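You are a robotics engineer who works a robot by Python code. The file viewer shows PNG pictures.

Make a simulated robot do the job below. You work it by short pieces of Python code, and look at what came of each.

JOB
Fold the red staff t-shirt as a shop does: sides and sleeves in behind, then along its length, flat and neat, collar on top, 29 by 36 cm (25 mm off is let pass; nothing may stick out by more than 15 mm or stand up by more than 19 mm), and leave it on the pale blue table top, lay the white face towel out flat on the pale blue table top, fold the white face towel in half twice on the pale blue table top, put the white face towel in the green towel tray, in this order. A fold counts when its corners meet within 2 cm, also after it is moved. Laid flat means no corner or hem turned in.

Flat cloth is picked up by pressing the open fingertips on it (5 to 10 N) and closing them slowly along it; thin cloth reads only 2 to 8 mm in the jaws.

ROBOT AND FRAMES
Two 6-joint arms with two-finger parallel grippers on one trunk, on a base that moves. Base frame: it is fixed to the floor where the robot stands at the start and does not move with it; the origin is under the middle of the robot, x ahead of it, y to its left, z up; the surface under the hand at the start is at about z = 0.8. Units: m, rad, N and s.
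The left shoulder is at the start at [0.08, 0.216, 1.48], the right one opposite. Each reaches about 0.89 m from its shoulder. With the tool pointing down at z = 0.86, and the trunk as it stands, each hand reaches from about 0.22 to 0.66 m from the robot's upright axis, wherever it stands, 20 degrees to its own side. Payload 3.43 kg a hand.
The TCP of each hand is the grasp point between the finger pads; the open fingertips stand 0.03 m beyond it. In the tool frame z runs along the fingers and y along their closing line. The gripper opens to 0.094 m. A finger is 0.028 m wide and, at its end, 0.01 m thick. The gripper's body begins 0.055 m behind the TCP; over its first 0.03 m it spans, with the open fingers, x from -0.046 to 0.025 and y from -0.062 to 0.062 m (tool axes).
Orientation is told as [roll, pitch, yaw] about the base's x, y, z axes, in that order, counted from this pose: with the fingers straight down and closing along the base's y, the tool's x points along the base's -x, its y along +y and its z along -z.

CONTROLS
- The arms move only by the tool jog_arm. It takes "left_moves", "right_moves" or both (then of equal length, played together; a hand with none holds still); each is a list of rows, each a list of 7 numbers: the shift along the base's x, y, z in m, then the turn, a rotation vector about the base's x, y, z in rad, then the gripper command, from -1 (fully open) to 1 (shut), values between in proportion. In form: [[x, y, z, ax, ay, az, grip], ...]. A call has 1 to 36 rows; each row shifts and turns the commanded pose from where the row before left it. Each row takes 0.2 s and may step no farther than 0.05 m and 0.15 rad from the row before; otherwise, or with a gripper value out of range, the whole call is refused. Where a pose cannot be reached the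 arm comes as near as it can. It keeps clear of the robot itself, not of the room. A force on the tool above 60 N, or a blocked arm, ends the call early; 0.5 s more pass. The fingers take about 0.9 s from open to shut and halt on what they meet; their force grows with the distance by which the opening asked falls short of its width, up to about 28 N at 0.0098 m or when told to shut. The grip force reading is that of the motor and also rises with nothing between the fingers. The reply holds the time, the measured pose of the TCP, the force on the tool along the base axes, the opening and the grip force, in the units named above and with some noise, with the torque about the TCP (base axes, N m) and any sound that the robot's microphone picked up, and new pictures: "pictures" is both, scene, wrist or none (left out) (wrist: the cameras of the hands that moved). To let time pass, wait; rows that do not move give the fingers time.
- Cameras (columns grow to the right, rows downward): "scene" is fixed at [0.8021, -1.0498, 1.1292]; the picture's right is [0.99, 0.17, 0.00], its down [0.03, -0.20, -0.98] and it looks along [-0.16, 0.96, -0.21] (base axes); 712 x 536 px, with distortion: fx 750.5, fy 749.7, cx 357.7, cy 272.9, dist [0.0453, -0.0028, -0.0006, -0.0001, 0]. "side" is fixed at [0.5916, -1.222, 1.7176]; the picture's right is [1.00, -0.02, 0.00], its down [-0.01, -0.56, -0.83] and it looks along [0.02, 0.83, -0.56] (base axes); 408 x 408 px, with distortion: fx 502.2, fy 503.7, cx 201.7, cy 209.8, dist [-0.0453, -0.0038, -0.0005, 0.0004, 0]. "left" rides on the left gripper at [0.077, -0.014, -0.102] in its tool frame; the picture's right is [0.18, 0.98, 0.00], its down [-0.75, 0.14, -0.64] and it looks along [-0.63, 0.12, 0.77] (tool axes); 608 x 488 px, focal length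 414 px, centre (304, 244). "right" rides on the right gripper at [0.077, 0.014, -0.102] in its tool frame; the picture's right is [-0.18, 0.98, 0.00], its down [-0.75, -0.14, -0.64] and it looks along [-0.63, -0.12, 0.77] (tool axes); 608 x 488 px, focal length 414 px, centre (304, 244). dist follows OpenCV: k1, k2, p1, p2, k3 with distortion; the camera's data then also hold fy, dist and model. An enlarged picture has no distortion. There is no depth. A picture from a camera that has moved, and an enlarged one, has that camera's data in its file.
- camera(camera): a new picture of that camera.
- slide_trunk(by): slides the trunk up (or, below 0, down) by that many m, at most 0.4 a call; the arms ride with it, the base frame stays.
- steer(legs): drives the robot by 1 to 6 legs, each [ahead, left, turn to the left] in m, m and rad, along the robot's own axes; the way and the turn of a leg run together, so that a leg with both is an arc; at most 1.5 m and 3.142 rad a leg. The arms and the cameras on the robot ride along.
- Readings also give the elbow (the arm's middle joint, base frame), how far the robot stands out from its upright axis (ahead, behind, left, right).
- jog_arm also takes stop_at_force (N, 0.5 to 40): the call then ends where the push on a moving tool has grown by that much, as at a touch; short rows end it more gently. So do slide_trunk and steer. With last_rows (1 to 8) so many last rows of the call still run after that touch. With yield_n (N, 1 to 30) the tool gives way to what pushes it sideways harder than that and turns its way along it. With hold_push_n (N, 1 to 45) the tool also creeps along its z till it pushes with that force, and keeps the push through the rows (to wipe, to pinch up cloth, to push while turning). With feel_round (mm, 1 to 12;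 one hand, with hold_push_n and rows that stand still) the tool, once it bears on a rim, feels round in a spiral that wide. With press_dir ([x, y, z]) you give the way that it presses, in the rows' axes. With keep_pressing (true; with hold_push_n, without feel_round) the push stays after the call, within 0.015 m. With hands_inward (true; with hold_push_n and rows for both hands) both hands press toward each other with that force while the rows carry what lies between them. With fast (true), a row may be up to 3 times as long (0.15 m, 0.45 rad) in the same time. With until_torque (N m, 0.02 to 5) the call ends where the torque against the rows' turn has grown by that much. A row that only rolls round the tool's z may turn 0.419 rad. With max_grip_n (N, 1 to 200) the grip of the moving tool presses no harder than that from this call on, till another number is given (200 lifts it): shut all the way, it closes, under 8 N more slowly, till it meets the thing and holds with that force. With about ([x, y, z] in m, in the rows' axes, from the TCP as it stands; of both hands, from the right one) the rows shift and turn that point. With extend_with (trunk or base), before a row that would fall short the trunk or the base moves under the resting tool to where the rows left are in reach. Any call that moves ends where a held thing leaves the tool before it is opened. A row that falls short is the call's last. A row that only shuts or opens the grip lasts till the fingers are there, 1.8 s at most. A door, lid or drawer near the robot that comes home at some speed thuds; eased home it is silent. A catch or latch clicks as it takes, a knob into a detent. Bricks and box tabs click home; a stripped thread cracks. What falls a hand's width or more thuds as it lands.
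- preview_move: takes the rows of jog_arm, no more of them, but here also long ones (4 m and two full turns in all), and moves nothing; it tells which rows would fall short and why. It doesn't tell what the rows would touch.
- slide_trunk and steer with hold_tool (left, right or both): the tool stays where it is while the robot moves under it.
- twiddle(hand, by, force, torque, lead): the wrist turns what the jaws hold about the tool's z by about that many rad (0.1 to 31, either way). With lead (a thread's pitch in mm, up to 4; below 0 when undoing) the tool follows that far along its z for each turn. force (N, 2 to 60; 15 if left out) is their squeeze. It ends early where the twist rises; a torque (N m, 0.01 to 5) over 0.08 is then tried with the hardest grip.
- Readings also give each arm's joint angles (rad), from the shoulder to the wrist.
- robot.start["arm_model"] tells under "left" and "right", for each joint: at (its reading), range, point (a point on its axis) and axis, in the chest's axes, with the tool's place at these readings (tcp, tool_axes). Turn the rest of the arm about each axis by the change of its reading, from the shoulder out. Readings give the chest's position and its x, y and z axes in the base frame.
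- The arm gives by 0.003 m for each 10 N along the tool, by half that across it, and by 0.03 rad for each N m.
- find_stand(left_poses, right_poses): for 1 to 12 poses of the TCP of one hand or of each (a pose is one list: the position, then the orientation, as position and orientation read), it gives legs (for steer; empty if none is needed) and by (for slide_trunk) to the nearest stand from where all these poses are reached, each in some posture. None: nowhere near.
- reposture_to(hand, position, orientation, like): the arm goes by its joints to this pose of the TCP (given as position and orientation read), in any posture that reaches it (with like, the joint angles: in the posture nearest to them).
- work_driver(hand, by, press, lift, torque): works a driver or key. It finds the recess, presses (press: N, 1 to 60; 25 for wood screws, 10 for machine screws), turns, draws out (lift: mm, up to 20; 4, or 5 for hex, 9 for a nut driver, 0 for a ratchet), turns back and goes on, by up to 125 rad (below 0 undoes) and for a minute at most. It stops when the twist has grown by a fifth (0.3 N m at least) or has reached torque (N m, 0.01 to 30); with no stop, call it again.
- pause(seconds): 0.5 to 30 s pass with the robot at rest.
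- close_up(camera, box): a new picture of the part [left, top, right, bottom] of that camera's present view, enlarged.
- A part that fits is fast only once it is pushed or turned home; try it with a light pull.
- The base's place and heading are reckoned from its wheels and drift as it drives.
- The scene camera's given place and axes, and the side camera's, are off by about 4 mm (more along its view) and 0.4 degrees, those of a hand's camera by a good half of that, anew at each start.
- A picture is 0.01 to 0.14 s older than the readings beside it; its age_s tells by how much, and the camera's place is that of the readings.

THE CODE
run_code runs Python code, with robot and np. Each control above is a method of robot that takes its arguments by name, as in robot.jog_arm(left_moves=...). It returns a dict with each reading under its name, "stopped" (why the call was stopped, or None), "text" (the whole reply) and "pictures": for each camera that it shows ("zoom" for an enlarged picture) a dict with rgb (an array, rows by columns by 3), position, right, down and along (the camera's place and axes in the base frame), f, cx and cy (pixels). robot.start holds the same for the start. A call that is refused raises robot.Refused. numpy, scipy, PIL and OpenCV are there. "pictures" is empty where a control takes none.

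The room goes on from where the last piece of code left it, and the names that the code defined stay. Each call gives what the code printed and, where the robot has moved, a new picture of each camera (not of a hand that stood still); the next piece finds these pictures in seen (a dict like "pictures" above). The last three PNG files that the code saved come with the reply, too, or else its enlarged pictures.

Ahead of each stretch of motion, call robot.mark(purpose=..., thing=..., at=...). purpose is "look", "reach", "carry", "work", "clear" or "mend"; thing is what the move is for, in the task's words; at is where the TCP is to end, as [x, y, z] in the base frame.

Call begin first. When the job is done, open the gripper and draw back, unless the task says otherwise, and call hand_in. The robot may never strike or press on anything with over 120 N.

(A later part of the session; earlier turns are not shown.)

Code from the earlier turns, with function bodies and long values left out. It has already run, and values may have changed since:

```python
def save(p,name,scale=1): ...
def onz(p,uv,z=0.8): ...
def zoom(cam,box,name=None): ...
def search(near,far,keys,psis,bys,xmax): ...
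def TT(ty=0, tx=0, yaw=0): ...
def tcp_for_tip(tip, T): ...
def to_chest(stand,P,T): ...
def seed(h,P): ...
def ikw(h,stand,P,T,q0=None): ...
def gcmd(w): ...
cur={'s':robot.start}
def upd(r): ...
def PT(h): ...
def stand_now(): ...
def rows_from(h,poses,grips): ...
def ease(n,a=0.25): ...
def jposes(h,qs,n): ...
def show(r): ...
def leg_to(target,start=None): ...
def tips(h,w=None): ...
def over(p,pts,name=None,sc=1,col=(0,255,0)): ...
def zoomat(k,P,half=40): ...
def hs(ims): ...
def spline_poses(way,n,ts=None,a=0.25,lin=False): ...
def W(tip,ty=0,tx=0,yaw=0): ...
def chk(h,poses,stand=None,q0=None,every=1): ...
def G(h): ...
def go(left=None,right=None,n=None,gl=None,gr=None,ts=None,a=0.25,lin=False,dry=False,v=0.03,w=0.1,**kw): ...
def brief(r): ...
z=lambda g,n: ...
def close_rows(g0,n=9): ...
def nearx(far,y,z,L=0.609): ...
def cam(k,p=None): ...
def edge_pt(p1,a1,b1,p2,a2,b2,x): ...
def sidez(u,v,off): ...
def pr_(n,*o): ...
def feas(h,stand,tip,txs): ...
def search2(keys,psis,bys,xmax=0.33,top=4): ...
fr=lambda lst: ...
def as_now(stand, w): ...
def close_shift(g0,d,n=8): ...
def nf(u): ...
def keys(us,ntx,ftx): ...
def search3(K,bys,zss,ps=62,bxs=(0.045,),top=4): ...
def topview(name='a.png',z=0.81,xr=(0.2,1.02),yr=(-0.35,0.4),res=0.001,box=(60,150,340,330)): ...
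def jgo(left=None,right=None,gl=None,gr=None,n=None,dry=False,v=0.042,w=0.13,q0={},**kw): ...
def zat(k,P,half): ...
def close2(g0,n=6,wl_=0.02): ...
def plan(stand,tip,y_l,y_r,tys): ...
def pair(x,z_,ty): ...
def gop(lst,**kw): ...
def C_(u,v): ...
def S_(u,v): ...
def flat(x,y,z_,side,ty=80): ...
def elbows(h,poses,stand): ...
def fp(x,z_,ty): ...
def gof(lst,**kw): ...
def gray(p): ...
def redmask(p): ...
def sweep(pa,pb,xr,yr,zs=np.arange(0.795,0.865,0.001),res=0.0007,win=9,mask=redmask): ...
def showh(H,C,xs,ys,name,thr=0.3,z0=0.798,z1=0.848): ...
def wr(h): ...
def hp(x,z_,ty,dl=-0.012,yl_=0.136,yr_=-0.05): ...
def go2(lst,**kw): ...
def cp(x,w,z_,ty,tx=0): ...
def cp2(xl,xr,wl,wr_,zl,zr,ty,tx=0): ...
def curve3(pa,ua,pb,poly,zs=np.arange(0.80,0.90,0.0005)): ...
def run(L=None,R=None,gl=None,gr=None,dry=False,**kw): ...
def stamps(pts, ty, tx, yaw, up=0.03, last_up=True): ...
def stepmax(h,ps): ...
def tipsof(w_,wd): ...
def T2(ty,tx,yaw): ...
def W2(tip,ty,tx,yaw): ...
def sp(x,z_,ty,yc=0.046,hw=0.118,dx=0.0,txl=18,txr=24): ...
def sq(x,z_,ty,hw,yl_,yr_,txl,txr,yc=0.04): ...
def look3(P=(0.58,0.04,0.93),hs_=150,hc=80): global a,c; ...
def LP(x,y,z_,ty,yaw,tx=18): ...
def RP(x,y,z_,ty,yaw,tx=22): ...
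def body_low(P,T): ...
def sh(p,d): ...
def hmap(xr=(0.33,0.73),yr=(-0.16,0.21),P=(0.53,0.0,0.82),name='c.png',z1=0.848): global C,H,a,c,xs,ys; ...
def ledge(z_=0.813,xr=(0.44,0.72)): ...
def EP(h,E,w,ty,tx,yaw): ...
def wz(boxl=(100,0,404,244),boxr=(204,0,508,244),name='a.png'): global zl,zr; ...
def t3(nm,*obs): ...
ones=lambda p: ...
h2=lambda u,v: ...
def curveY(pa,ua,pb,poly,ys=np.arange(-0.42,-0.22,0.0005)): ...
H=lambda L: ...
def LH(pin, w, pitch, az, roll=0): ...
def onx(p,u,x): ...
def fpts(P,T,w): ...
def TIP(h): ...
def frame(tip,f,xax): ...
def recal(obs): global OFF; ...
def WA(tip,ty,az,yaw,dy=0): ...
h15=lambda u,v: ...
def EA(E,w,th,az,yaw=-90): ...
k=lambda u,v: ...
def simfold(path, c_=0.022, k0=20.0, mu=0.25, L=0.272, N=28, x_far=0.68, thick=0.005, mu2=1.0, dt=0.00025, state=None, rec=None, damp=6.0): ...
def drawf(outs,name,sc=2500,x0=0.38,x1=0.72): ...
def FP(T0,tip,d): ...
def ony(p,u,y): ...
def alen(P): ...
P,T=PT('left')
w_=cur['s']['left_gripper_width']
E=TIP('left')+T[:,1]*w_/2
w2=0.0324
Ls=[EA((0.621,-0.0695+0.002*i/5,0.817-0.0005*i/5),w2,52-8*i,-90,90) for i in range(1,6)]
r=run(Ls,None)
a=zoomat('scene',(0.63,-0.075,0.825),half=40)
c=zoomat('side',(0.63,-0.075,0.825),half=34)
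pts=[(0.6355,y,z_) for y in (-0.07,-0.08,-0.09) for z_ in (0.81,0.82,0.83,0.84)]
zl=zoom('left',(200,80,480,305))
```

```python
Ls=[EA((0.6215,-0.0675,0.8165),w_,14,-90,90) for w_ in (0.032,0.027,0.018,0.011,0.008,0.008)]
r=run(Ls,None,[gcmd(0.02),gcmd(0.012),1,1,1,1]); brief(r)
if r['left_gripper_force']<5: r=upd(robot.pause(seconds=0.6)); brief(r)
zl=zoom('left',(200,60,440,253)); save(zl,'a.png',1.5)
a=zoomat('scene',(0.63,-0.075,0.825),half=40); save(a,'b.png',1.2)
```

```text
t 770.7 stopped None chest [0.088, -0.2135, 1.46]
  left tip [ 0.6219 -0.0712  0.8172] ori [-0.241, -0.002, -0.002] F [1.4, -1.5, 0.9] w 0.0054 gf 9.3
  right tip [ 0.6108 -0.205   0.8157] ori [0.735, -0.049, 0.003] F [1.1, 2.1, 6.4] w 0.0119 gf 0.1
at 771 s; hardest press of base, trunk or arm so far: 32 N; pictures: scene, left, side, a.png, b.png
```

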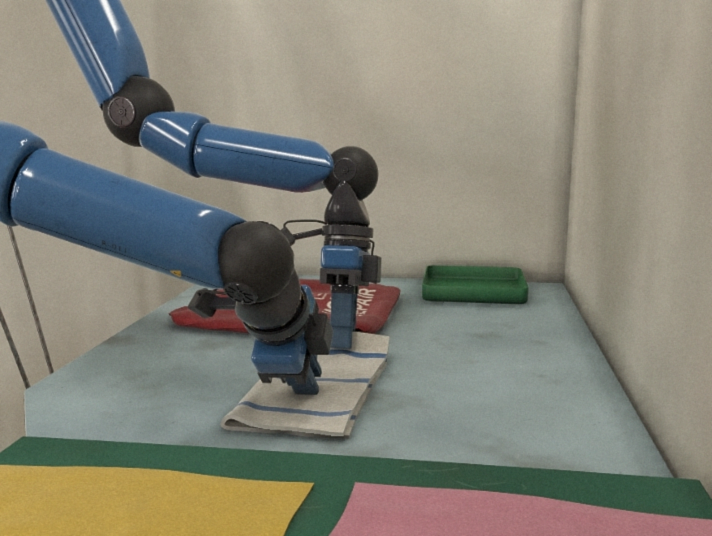

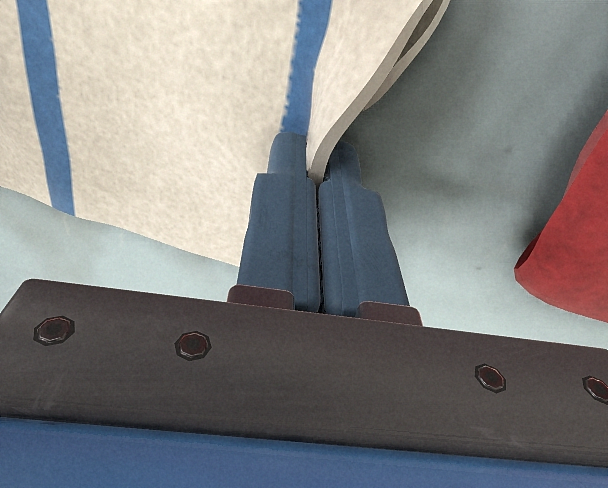

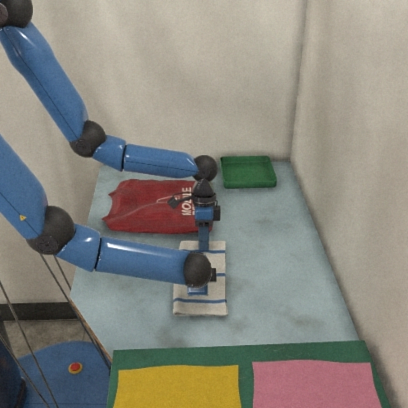

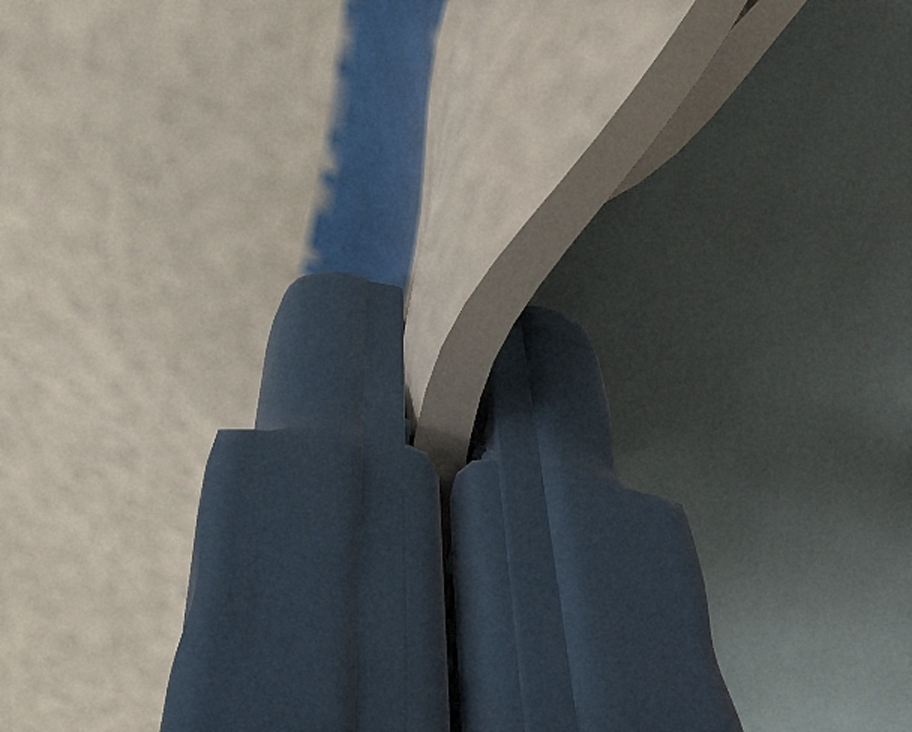

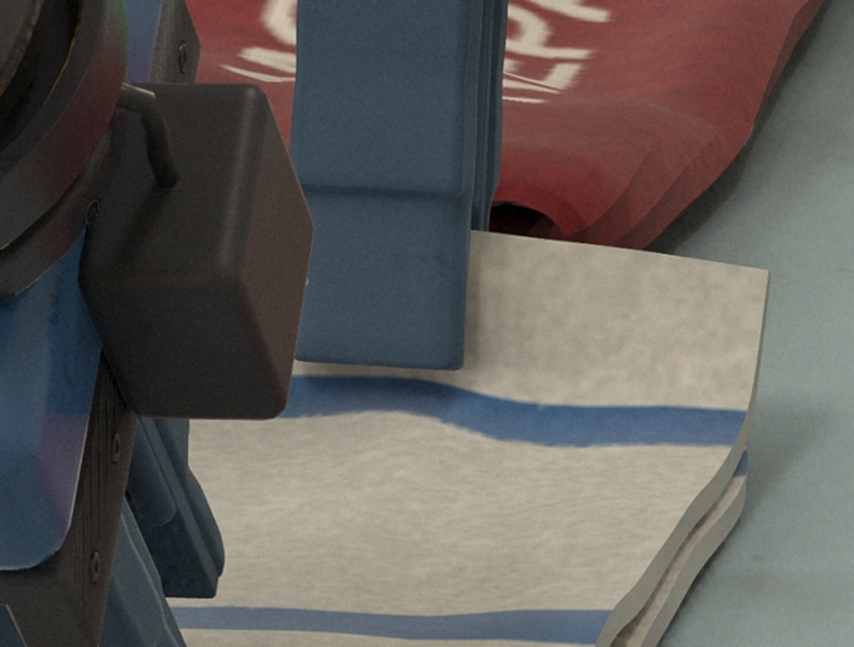

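```python
def LF(y,z_,t,x=0.622): return W2((x,y,z_),0,-t,0)
Lw=[LF(-0.103,0.864,11),LF(-0.148,0.908,6),LF(-0.19,0.918,1),LF(-0.232,0.897,-3),LF(-0.262,0.870,-5)]
N=18
Ls=spline_poses([PT('left')]+Lw,N,a=0.2)
R0_=PT('right')
Rw=[W2((0.605,-0.235,0.845),4,42,0),W2((0.56,-0.33,0.885),10,38,0),W2((0.485,-0.395,0.905),16,28,0)]
Rs=[sh(R0_,(0,0,0))]*7+spline_poses([R0_]+Rw,N-7,ts=[0,0.22,0.62,1],a=0.15)
for l,r_ in zip(Ls,Rs): print((l[0]+0.03*l[1][:,2]).round(3),(r_[0]+0.03*r_[1][:,2]).round(3))
chk('left',Ls); chk('right',Rs)
run(Ls,Rs,dry=True)
```

```text
[ 0.622 -0.074  0.822] [ 0.611 -0.205  0.816]
[ 0.622 -0.079  0.831] [ 0.611 -0.205  0.816]
[ 0.622 -0.087  0.843] [ 0.611 -0.205  0.816]
[ 0.622 -0.098  0.858] [ 0.611 -0.205  0.816]
[ 0.622 -0.111  0.874] [ 0.611 -0.205  0.816]
[ 0.622 -0.126  0.891] [ 0.611 -0.205  0.816]
[ 0.622 -0.141  0.904] [ 0.611 -0.205  0.816]
[ 0.622 -0.156  0.911] [ 0.611 -0.21   0.823]
[ 0.622 -0.169  0.915] [ 0.608 -0.223  0.836]
[ 0.622 -0.183  0.918] [ 0.604 -0.24   0.848]
[ 0.622 -0.196  0.917] [ 0.596 -0.263  0.86 ]
[ 0.622 -0.211  0.911] [ 0.584 -0.289  0.87 ]
[ 0.622 -0.224  0.902] [ 0.57  -0.315  0.88 ]
[ 0.622 -0.236  0.894] [ 0.555 -0.336  0.887]
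[ 0.622 -0.247  0.886] [ 0.538 -0.355  0.894]
[ 0.622 -0.255  0.878] [ 0.518 -0.373  0.899]
[ 0.622 -0.26   0.873] [ 0.496 -0.388  0.903]
[ 0.622 -0.262  0.87 ] [ 0.485 -0.395  0.905]
left err 0.0001 J1 -0.57..-0.06 elbow 0.89..1.38 roll -0.07..0.24 wrist -1.72..-1.44 J7 0.01..0.56
right err 0.0000 J1 -0.14..0.31 elbow 0.93..1.94 roll 0.55..0.78 wrist -1.59..-1.20 J7 -0.32..-0.11
n 18 every row is in reach
at 771 s; hardest press of base, trunk or arm so far: 32 N; pictures: scene, side
```

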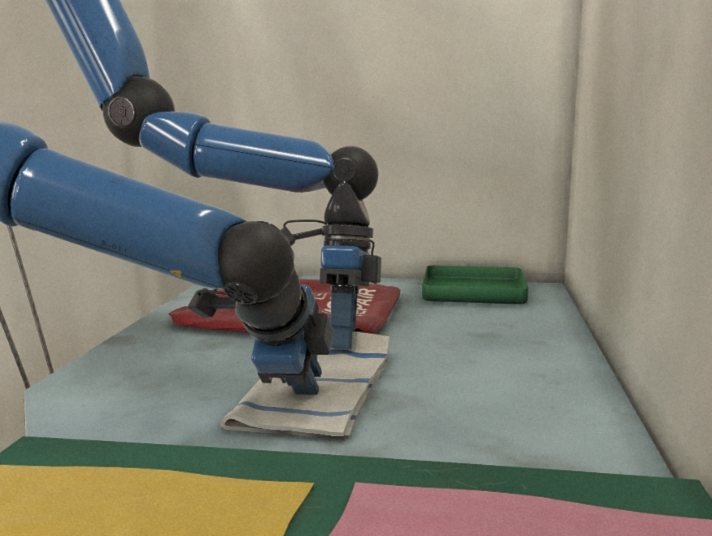

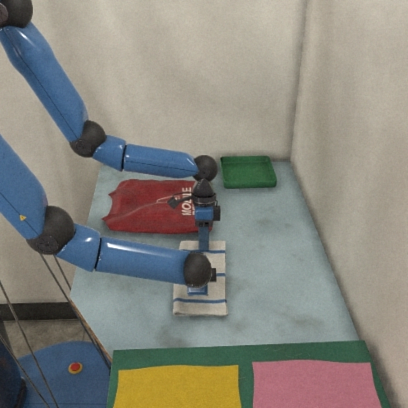

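```python
robot.mark(purpose='work',thing='fold the white face towel in half',at=[0.622,-0.30,0.86])
r=run(Ls,Rs); brief(r)
if r:
    look3((0.61,-0.25,0.83),hs_=70,hc=50)
    save(np.hstack([wr('left')['rgb'],wr('right')['rgb']]),'c.png',1.5)
```

```text
t 774.9 stopped None chest [0.0891, -0.2135, 1.46]
  left tip [ 0.622  -0.2625  0.8689] ori [0.084, 0.009, 0.002] F [1.7, 0.8, 1.5] w 0.0051 gf 12.9
  right tip [ 0.4838 -0.3951  0.8982] ori [0.482, -0.277, 0.002] F [1.1, -0.3, -2.2] w 0.013 gf 0.1
at 775 s; hardest press of base, trunk or arm so far: 32 N; pictures: scene, right, left, side, a.png, b.png, c.png
```

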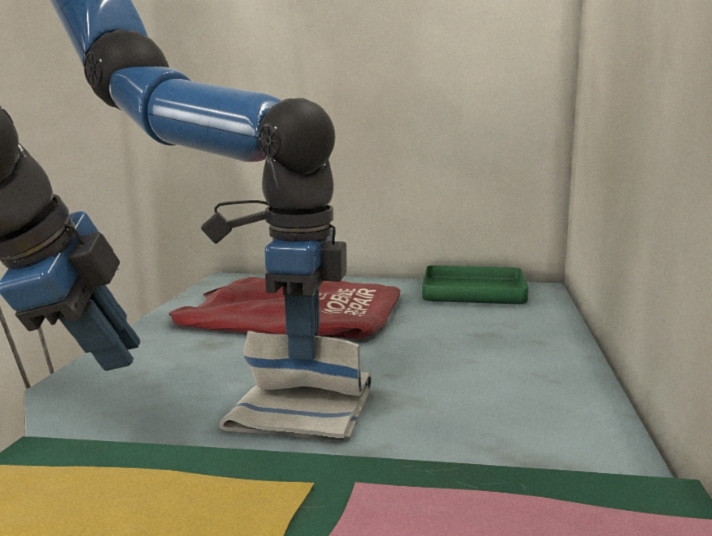

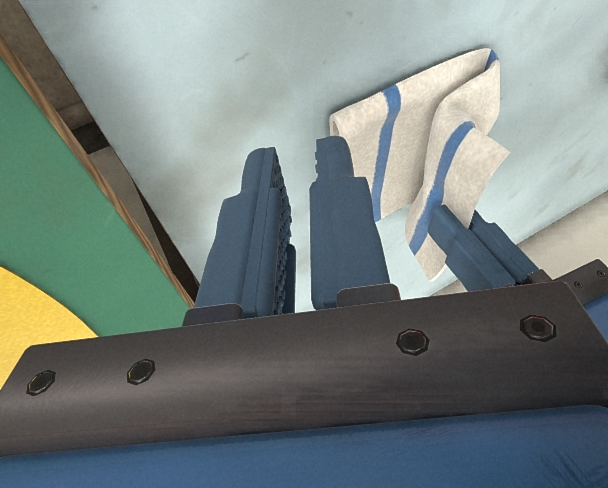

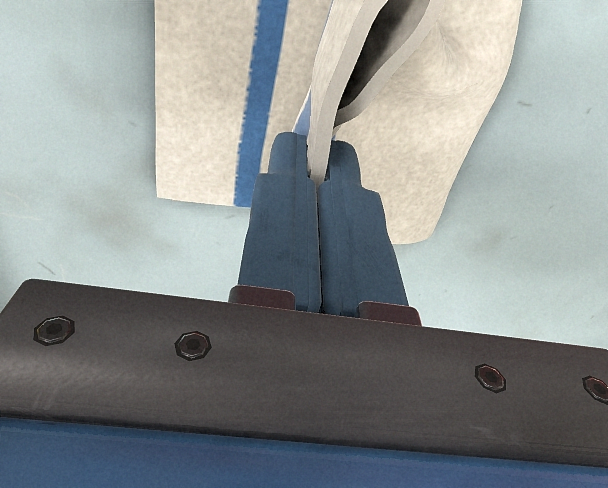

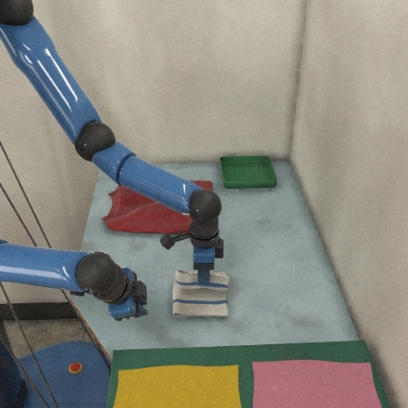

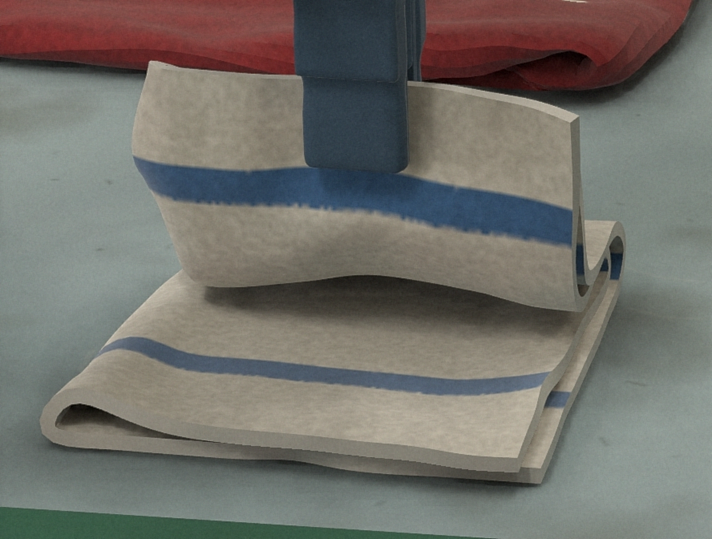

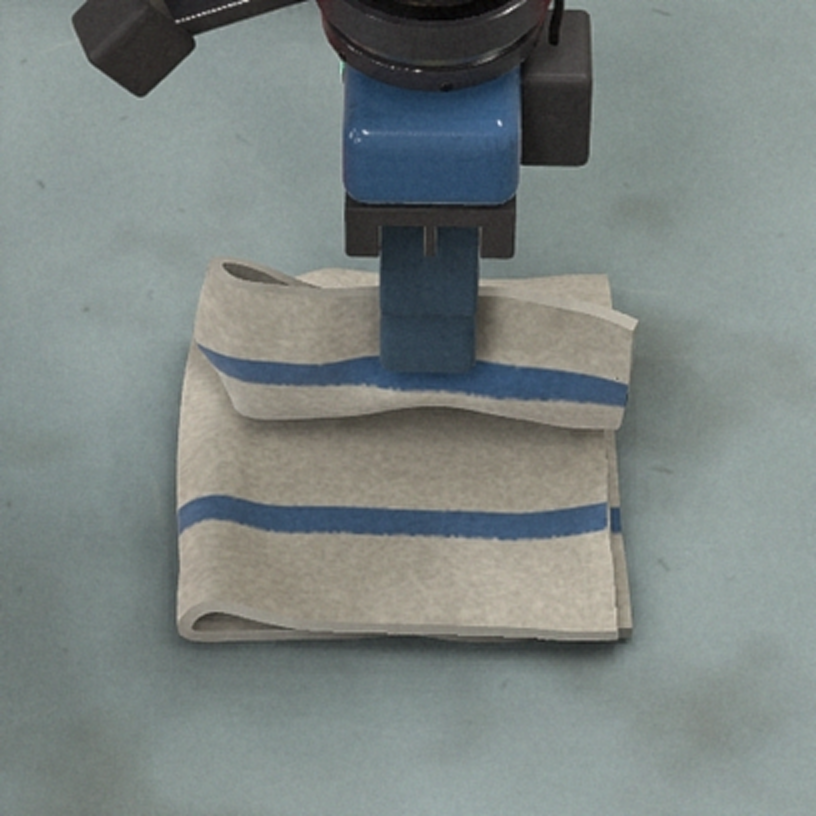

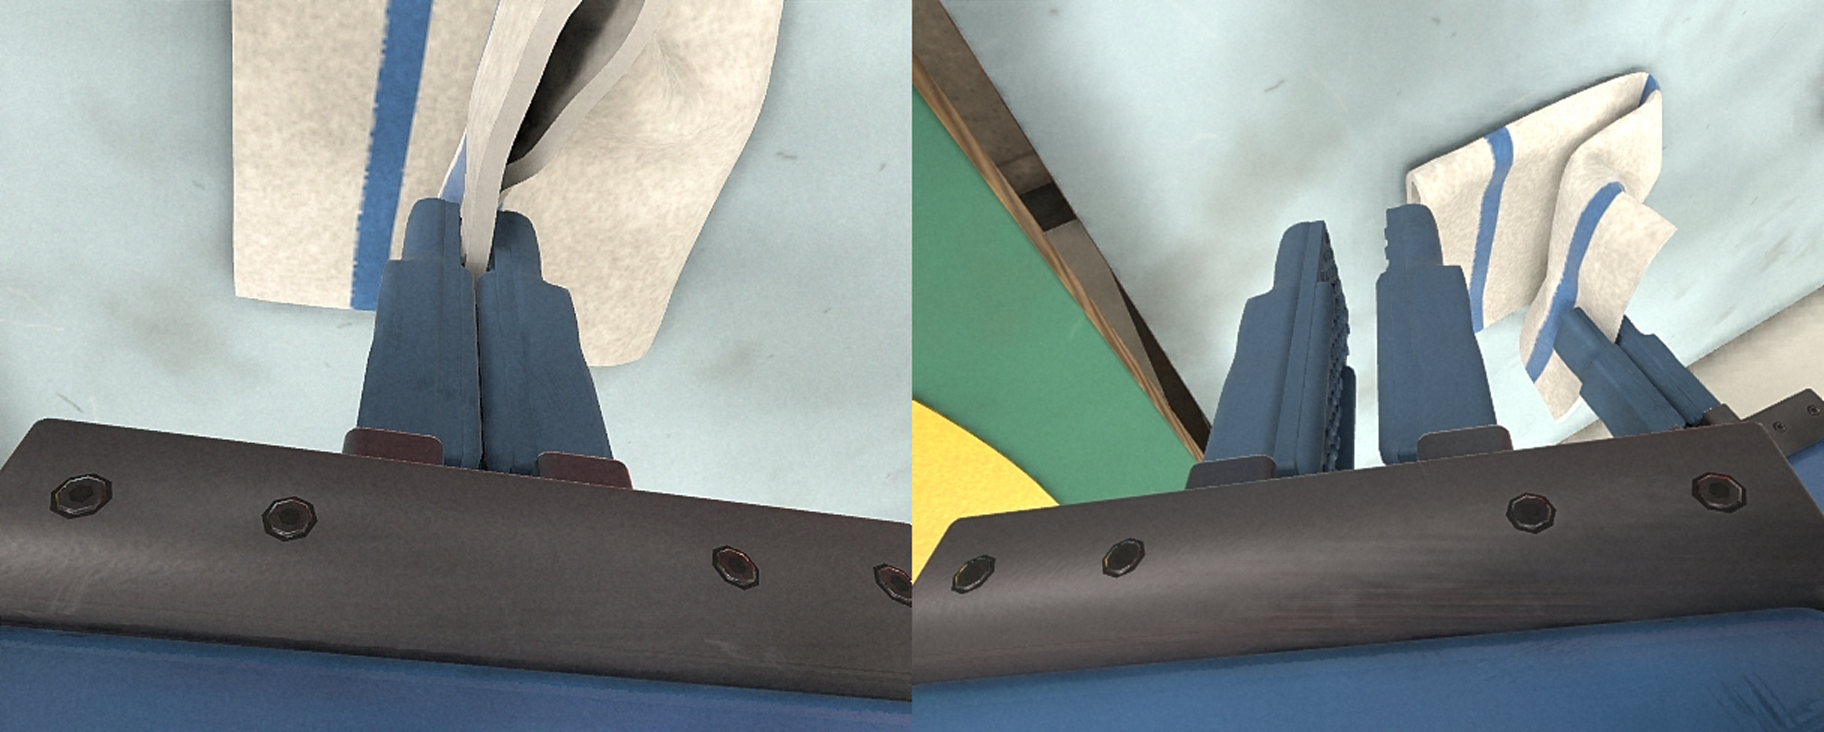

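```python
wl=wr('left'); wrr=wr('right')
print('nose',[onz(wl,h15(*u),0.818).round(4) for u in [(644,357),(690,250),(745,150),(780,10)]])
print('hem',[onz(wl,h15(*u),0.811).round(4) for u in [(236,296),(233,150),(232,10)]])
t3('Q',(a,(520,460)),(c,h2(617,631)),(wl,h15(236,296)))
t3('A',(a,(542,472)),(c,h2(632,629)))
t3('C',(a,(570,122)),(c,h2(632,330)),(wrr,h15(1562-912,422)))
t3('tube top',(a,(151,62)),(c,h2(215,262)),(wrr,h15(1677-912,229)))
t3('tube bot',(a,(42,425)),(c,h2(178,625)),(wrr,h15(1408-912,175)))
print('near nose',onz(wrr,h15(1655-912,78),0.812).round(4))
look3((0.684,-0.22,0.835),hs_=45,hc=34)
```

```text
nose [array([ 0.6838, -0.1718,  0.818 ]), array([ 0.6359, -0.174 ,  0.818 ]), array([ 0.6002, -0.1717,  0.818 ]), array([ 0.5629, -0.181 ,  0.818 ])]
hem [array([ 0.68  , -0.3271,  0.811 ]), array([ 0.627 , -0.3261,  0.811 ]), array([ 0.5891, -0.3249,  0.811 ])]
Q [ 0.6732 -0.328   0.8125] [10.   4.3 10. ]
A [ 0.676  -0.3213  0.8045] [0.5 0.2]
C [ 0.6765 -0.2785  0.8887] [6.  2.  3.4]
tube top [ 0.5504 -0.2506  0.8906] [4.2 2.1 0.9]
tube bot [ 0.5406 -0.3279  0.813 ] [8.1 5.  2.5]
near nose [ 0.5439 -0.1891  0.812 ]
at 775 s; hardest press of base, trunk or arm so far: 32 N; pictures: a.png, b.png
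```

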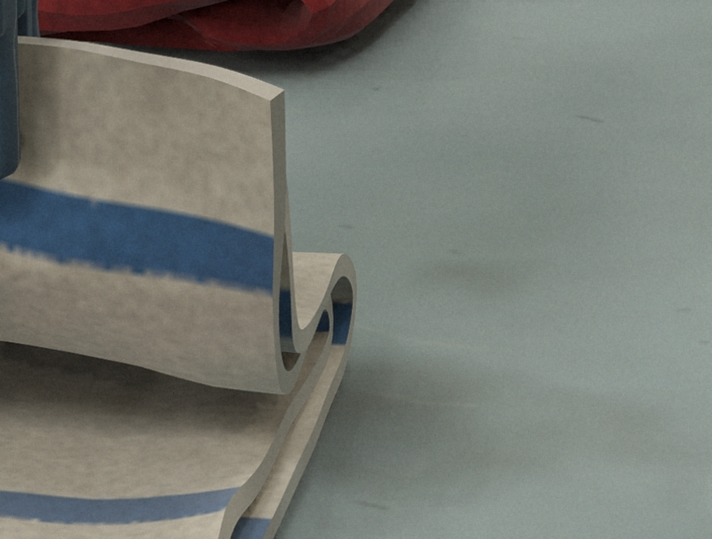

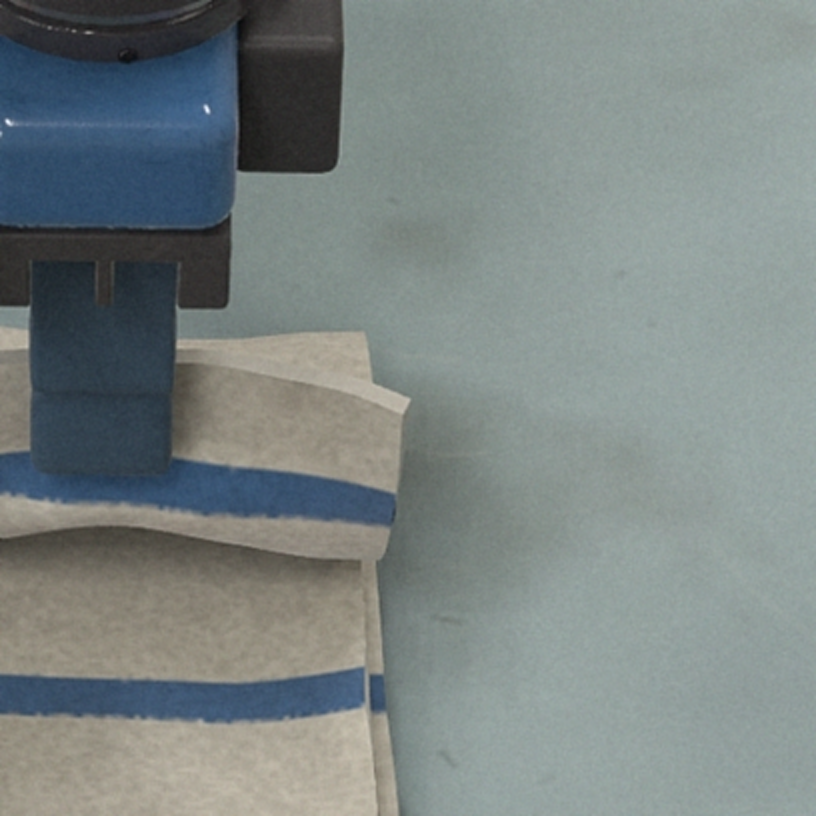

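```python
Lw=[LF(-0.235,0.895,-3),LF(-0.193,0.916,1),LF(-0.150,0.903,9),LF(-0.110,0.862,24),LF(-0.081,0.824,44)]
N=18
Ls=spline_poses([PT('left')]+Lw,N,a=0.2)
Rw=[W2((0.555,-0.335,0.885),10,36,0),W2((0.605,-0.24,0.845),4,42,0),W2((0.61,-0.212,0.8148),3,42,0)]
Rs=spline_poses([PT('right')]+Rw,14,ts=[0,0.36,0.76,1],a=0.2); Rs+=[Rs[-1]]*(N-14)
print(min((l[0]+0.03*l[1][:,2])[1]-(r_[0]+0.03*r_[1][:,2])[1] for l,r_ in zip(Ls,Rs)),body_low(*Ls[-1]))
robot.mark(purpose='mend',thing='white face towel',at=[float(v) for v in Ls[-1][0]])
r=run(Ls,Rs); brief(r)
if r:
    look3((0.61,-0.1,0.82),hs_=60,hc=55)
    zl=zoom('left',(200,20,520,277)); save(zl,'c.png',1.5)
```

```text
0.08424192194090555 [0.668 0.023 0.842]
t 779.0 stopped None chest [0.0882, -0.2137, 1.46]
  left tip [ 0.6217 -0.0802  0.8247] ori [-0.766, -0.005, 0.007] F [0.8, -0.5, 1.1] w 0.0051 gf 13.0
  right tip [ 0.6109 -0.2125  0.8161] ori [0.736, -0.052, -0.004] F [-0.5, -0.5, 5.9] w 0.0124 gf 0.1
at 779 s; hardest press of base, trunk or arm so far: 32 N; pictures: scene, right, left, side, a.png, b.png, c.png
```

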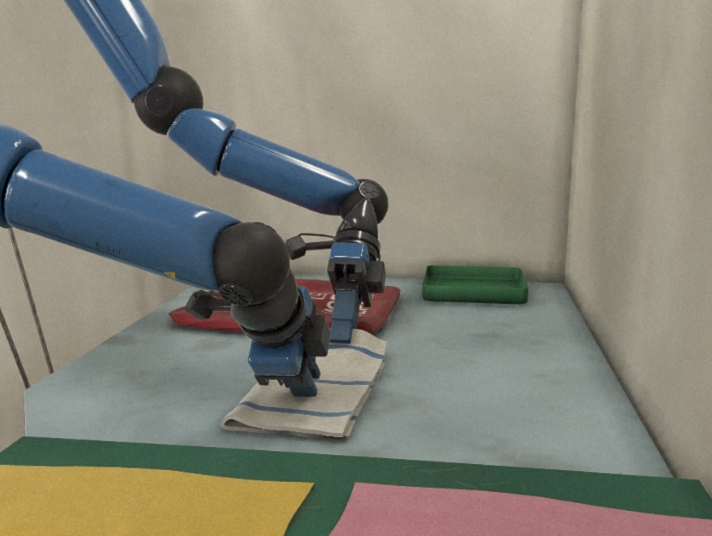

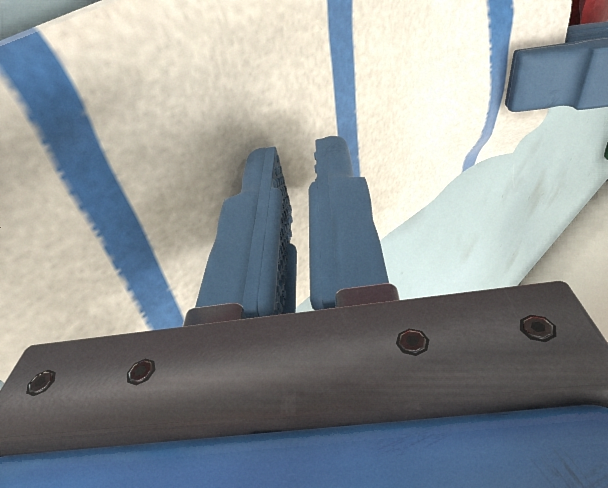

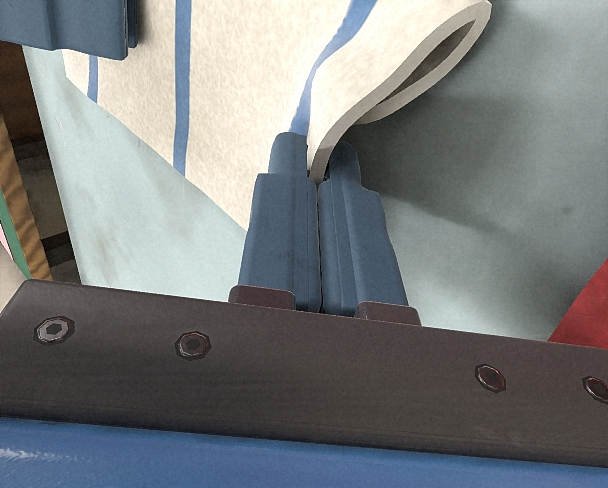

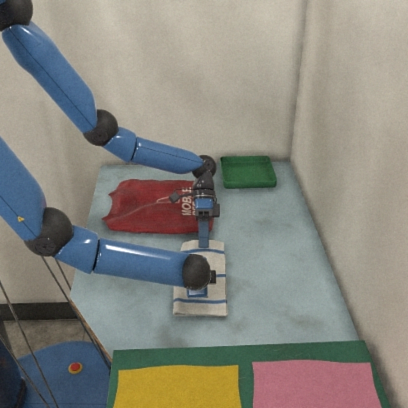

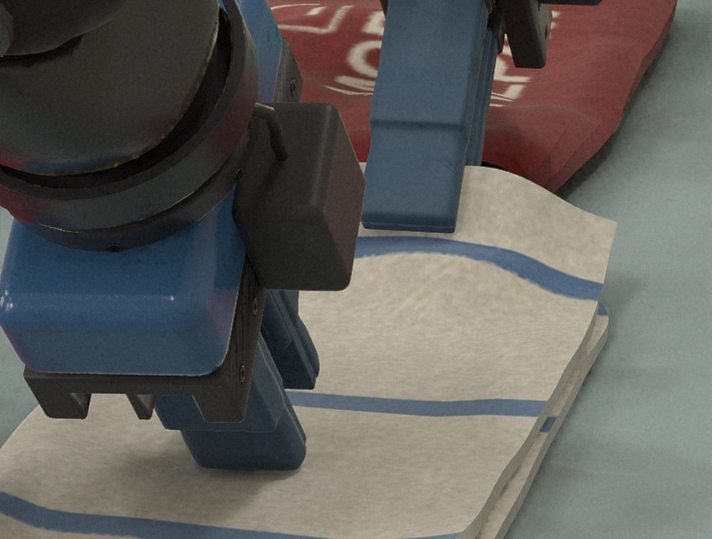

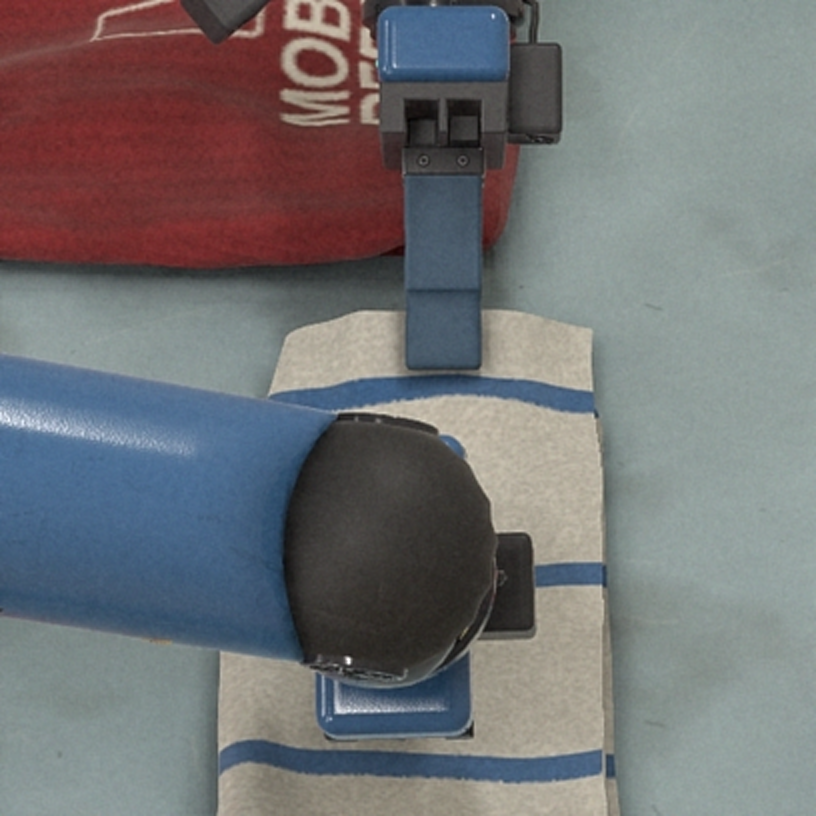

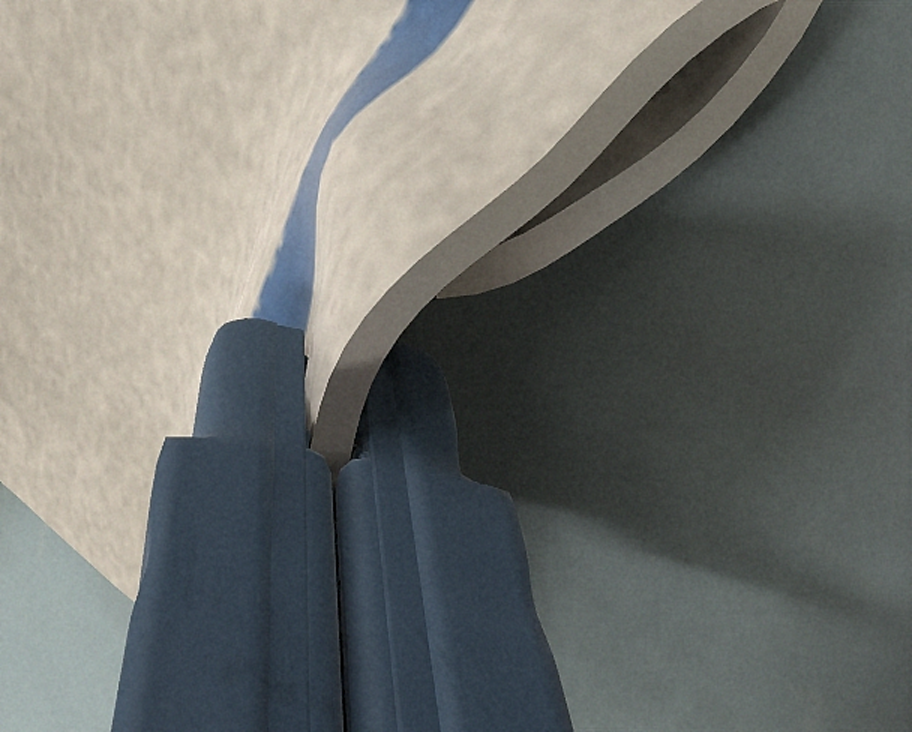

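```python
w3=0.028
L0=PT('left'); u_=-L0[1][:,1]
Ls=[L0,L0,sh(L0,u_*0.003),sh(L0,u_*0.007+[0,0.002,0]),sh(L0,u_*0.010+[0,0.006,0]),sh(L0,u_*0.011+[0,0.010,0.0])]
r=run(Ls,None,gcmd(w3)); brief(r)
P,T=PT('left'); E=TIP('left')+T[:,1]*w3/2; print('E',E.round(4))
look3((0.61,-0.1,0.82),hs_=60,hc=55)
zl=zoom('left',(200,20,520,277)); save(zl,'c.png',1.5)
```

```text
t 781.1 stopped None chest [0.0881, -0.2137, 1.46]
  left tip [ 0.6216 -0.0788  0.8323] ori [-0.766, -0.005, 0.007] F [1.6, -0.6, 0.3] w 0.0281 gf 0.0
  right tip [ 0.6109 -0.2125  0.8161] ori [0.736, -0.052, -0.004] F [-0.5, -0.5, 5.7] w 0.0124 gf 0.1
E [ 0.6215 -0.0687  0.8227]
at 781 s; hardest press of base, trunk or arm so far: 32 N; pictures: scene, left, side, a.png, b.png, c.png
```

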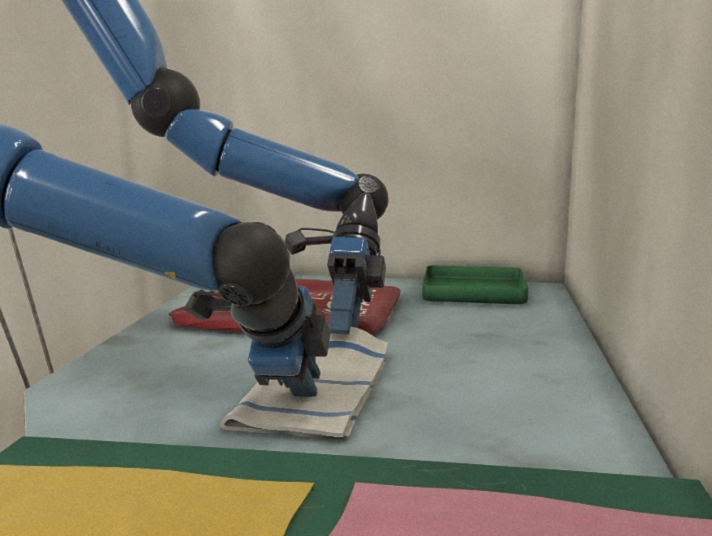

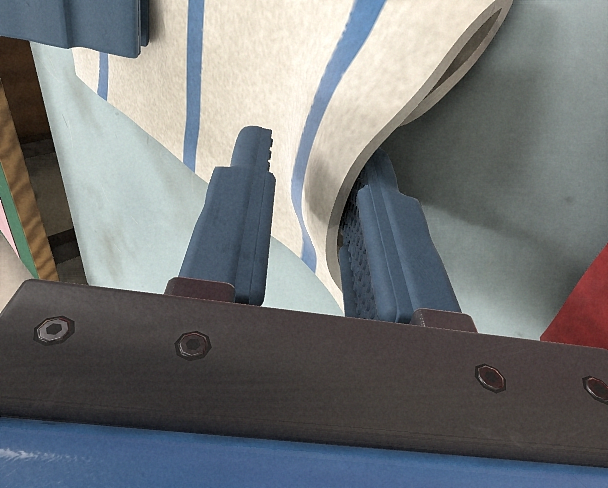

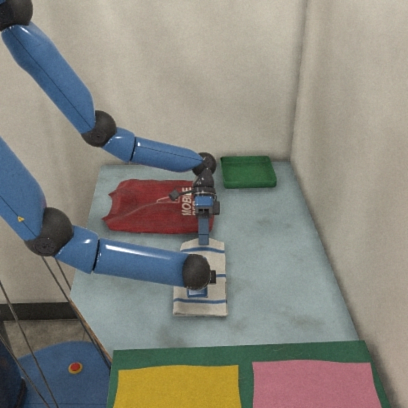

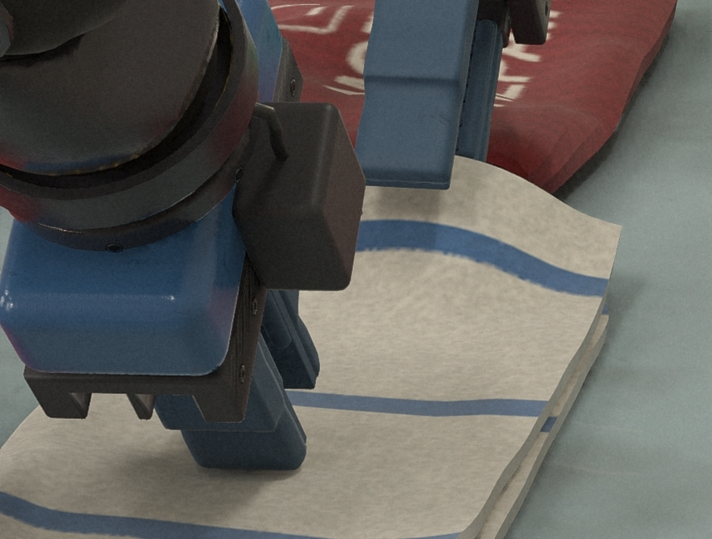

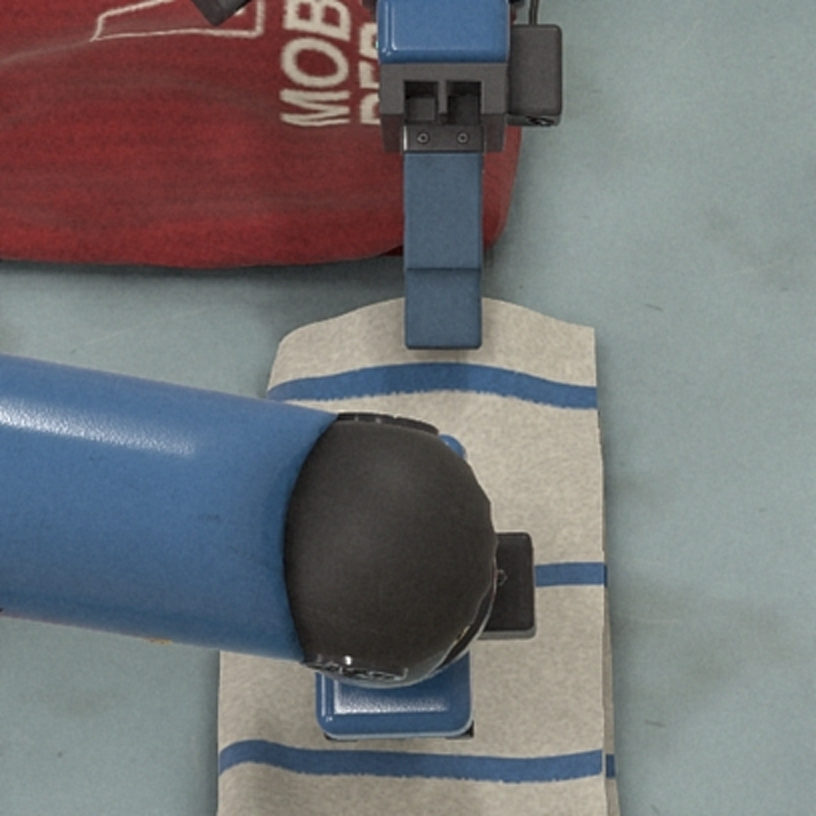

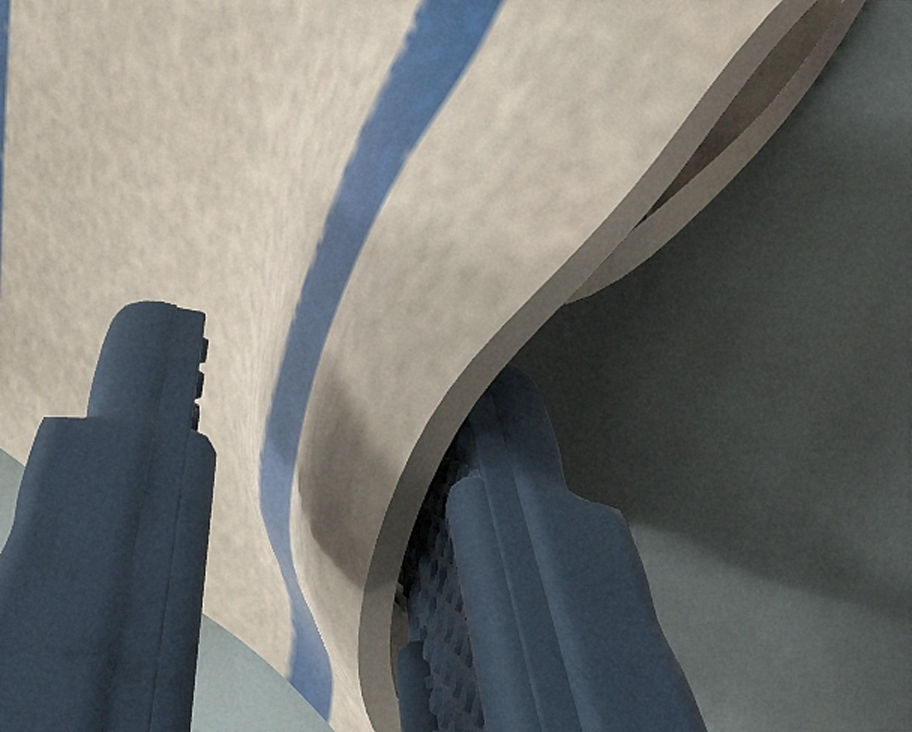

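```python
L0=PT('left')
Ls=[sh(L0,(0,0.004,-0.001)),sh(L0,(0,0.008,-0.002)),sh(L0,(0,0.011,-0.003))]
r=run(Ls,None); brief(r)
P,T=PT('left'); E=TIP('left')+T[:,1]*w3/2; print('E',E.round(4))
look3((0.61,-0.1,0.82),hs_=60,hc=55)
zl=zoom('left',(200,20,520,277)); save(zl,'c.png',1.5)
```

```text
t 782.1 stopped None chest [0.0882, -0.2136, 1.46]
  left tip [ 0.622  -0.0678  0.8293] ori [-0.766, -0.007, 0.007] F [2.3, -0.5, 1.6] w 0.0281 gf 0.1
  right tip [ 0.6109 -0.2125  0.8161] ori [0.736, -0.052, -0.004] F [-0.7, -0.5, 5.8] w 0.0124 gf 0.1
E [ 0.622  -0.0577  0.8197]
at 782 s; hardest press of base, trunk or arm so far: 32 N; pictures: scene, left, side, a.png, b.png, c.png
```

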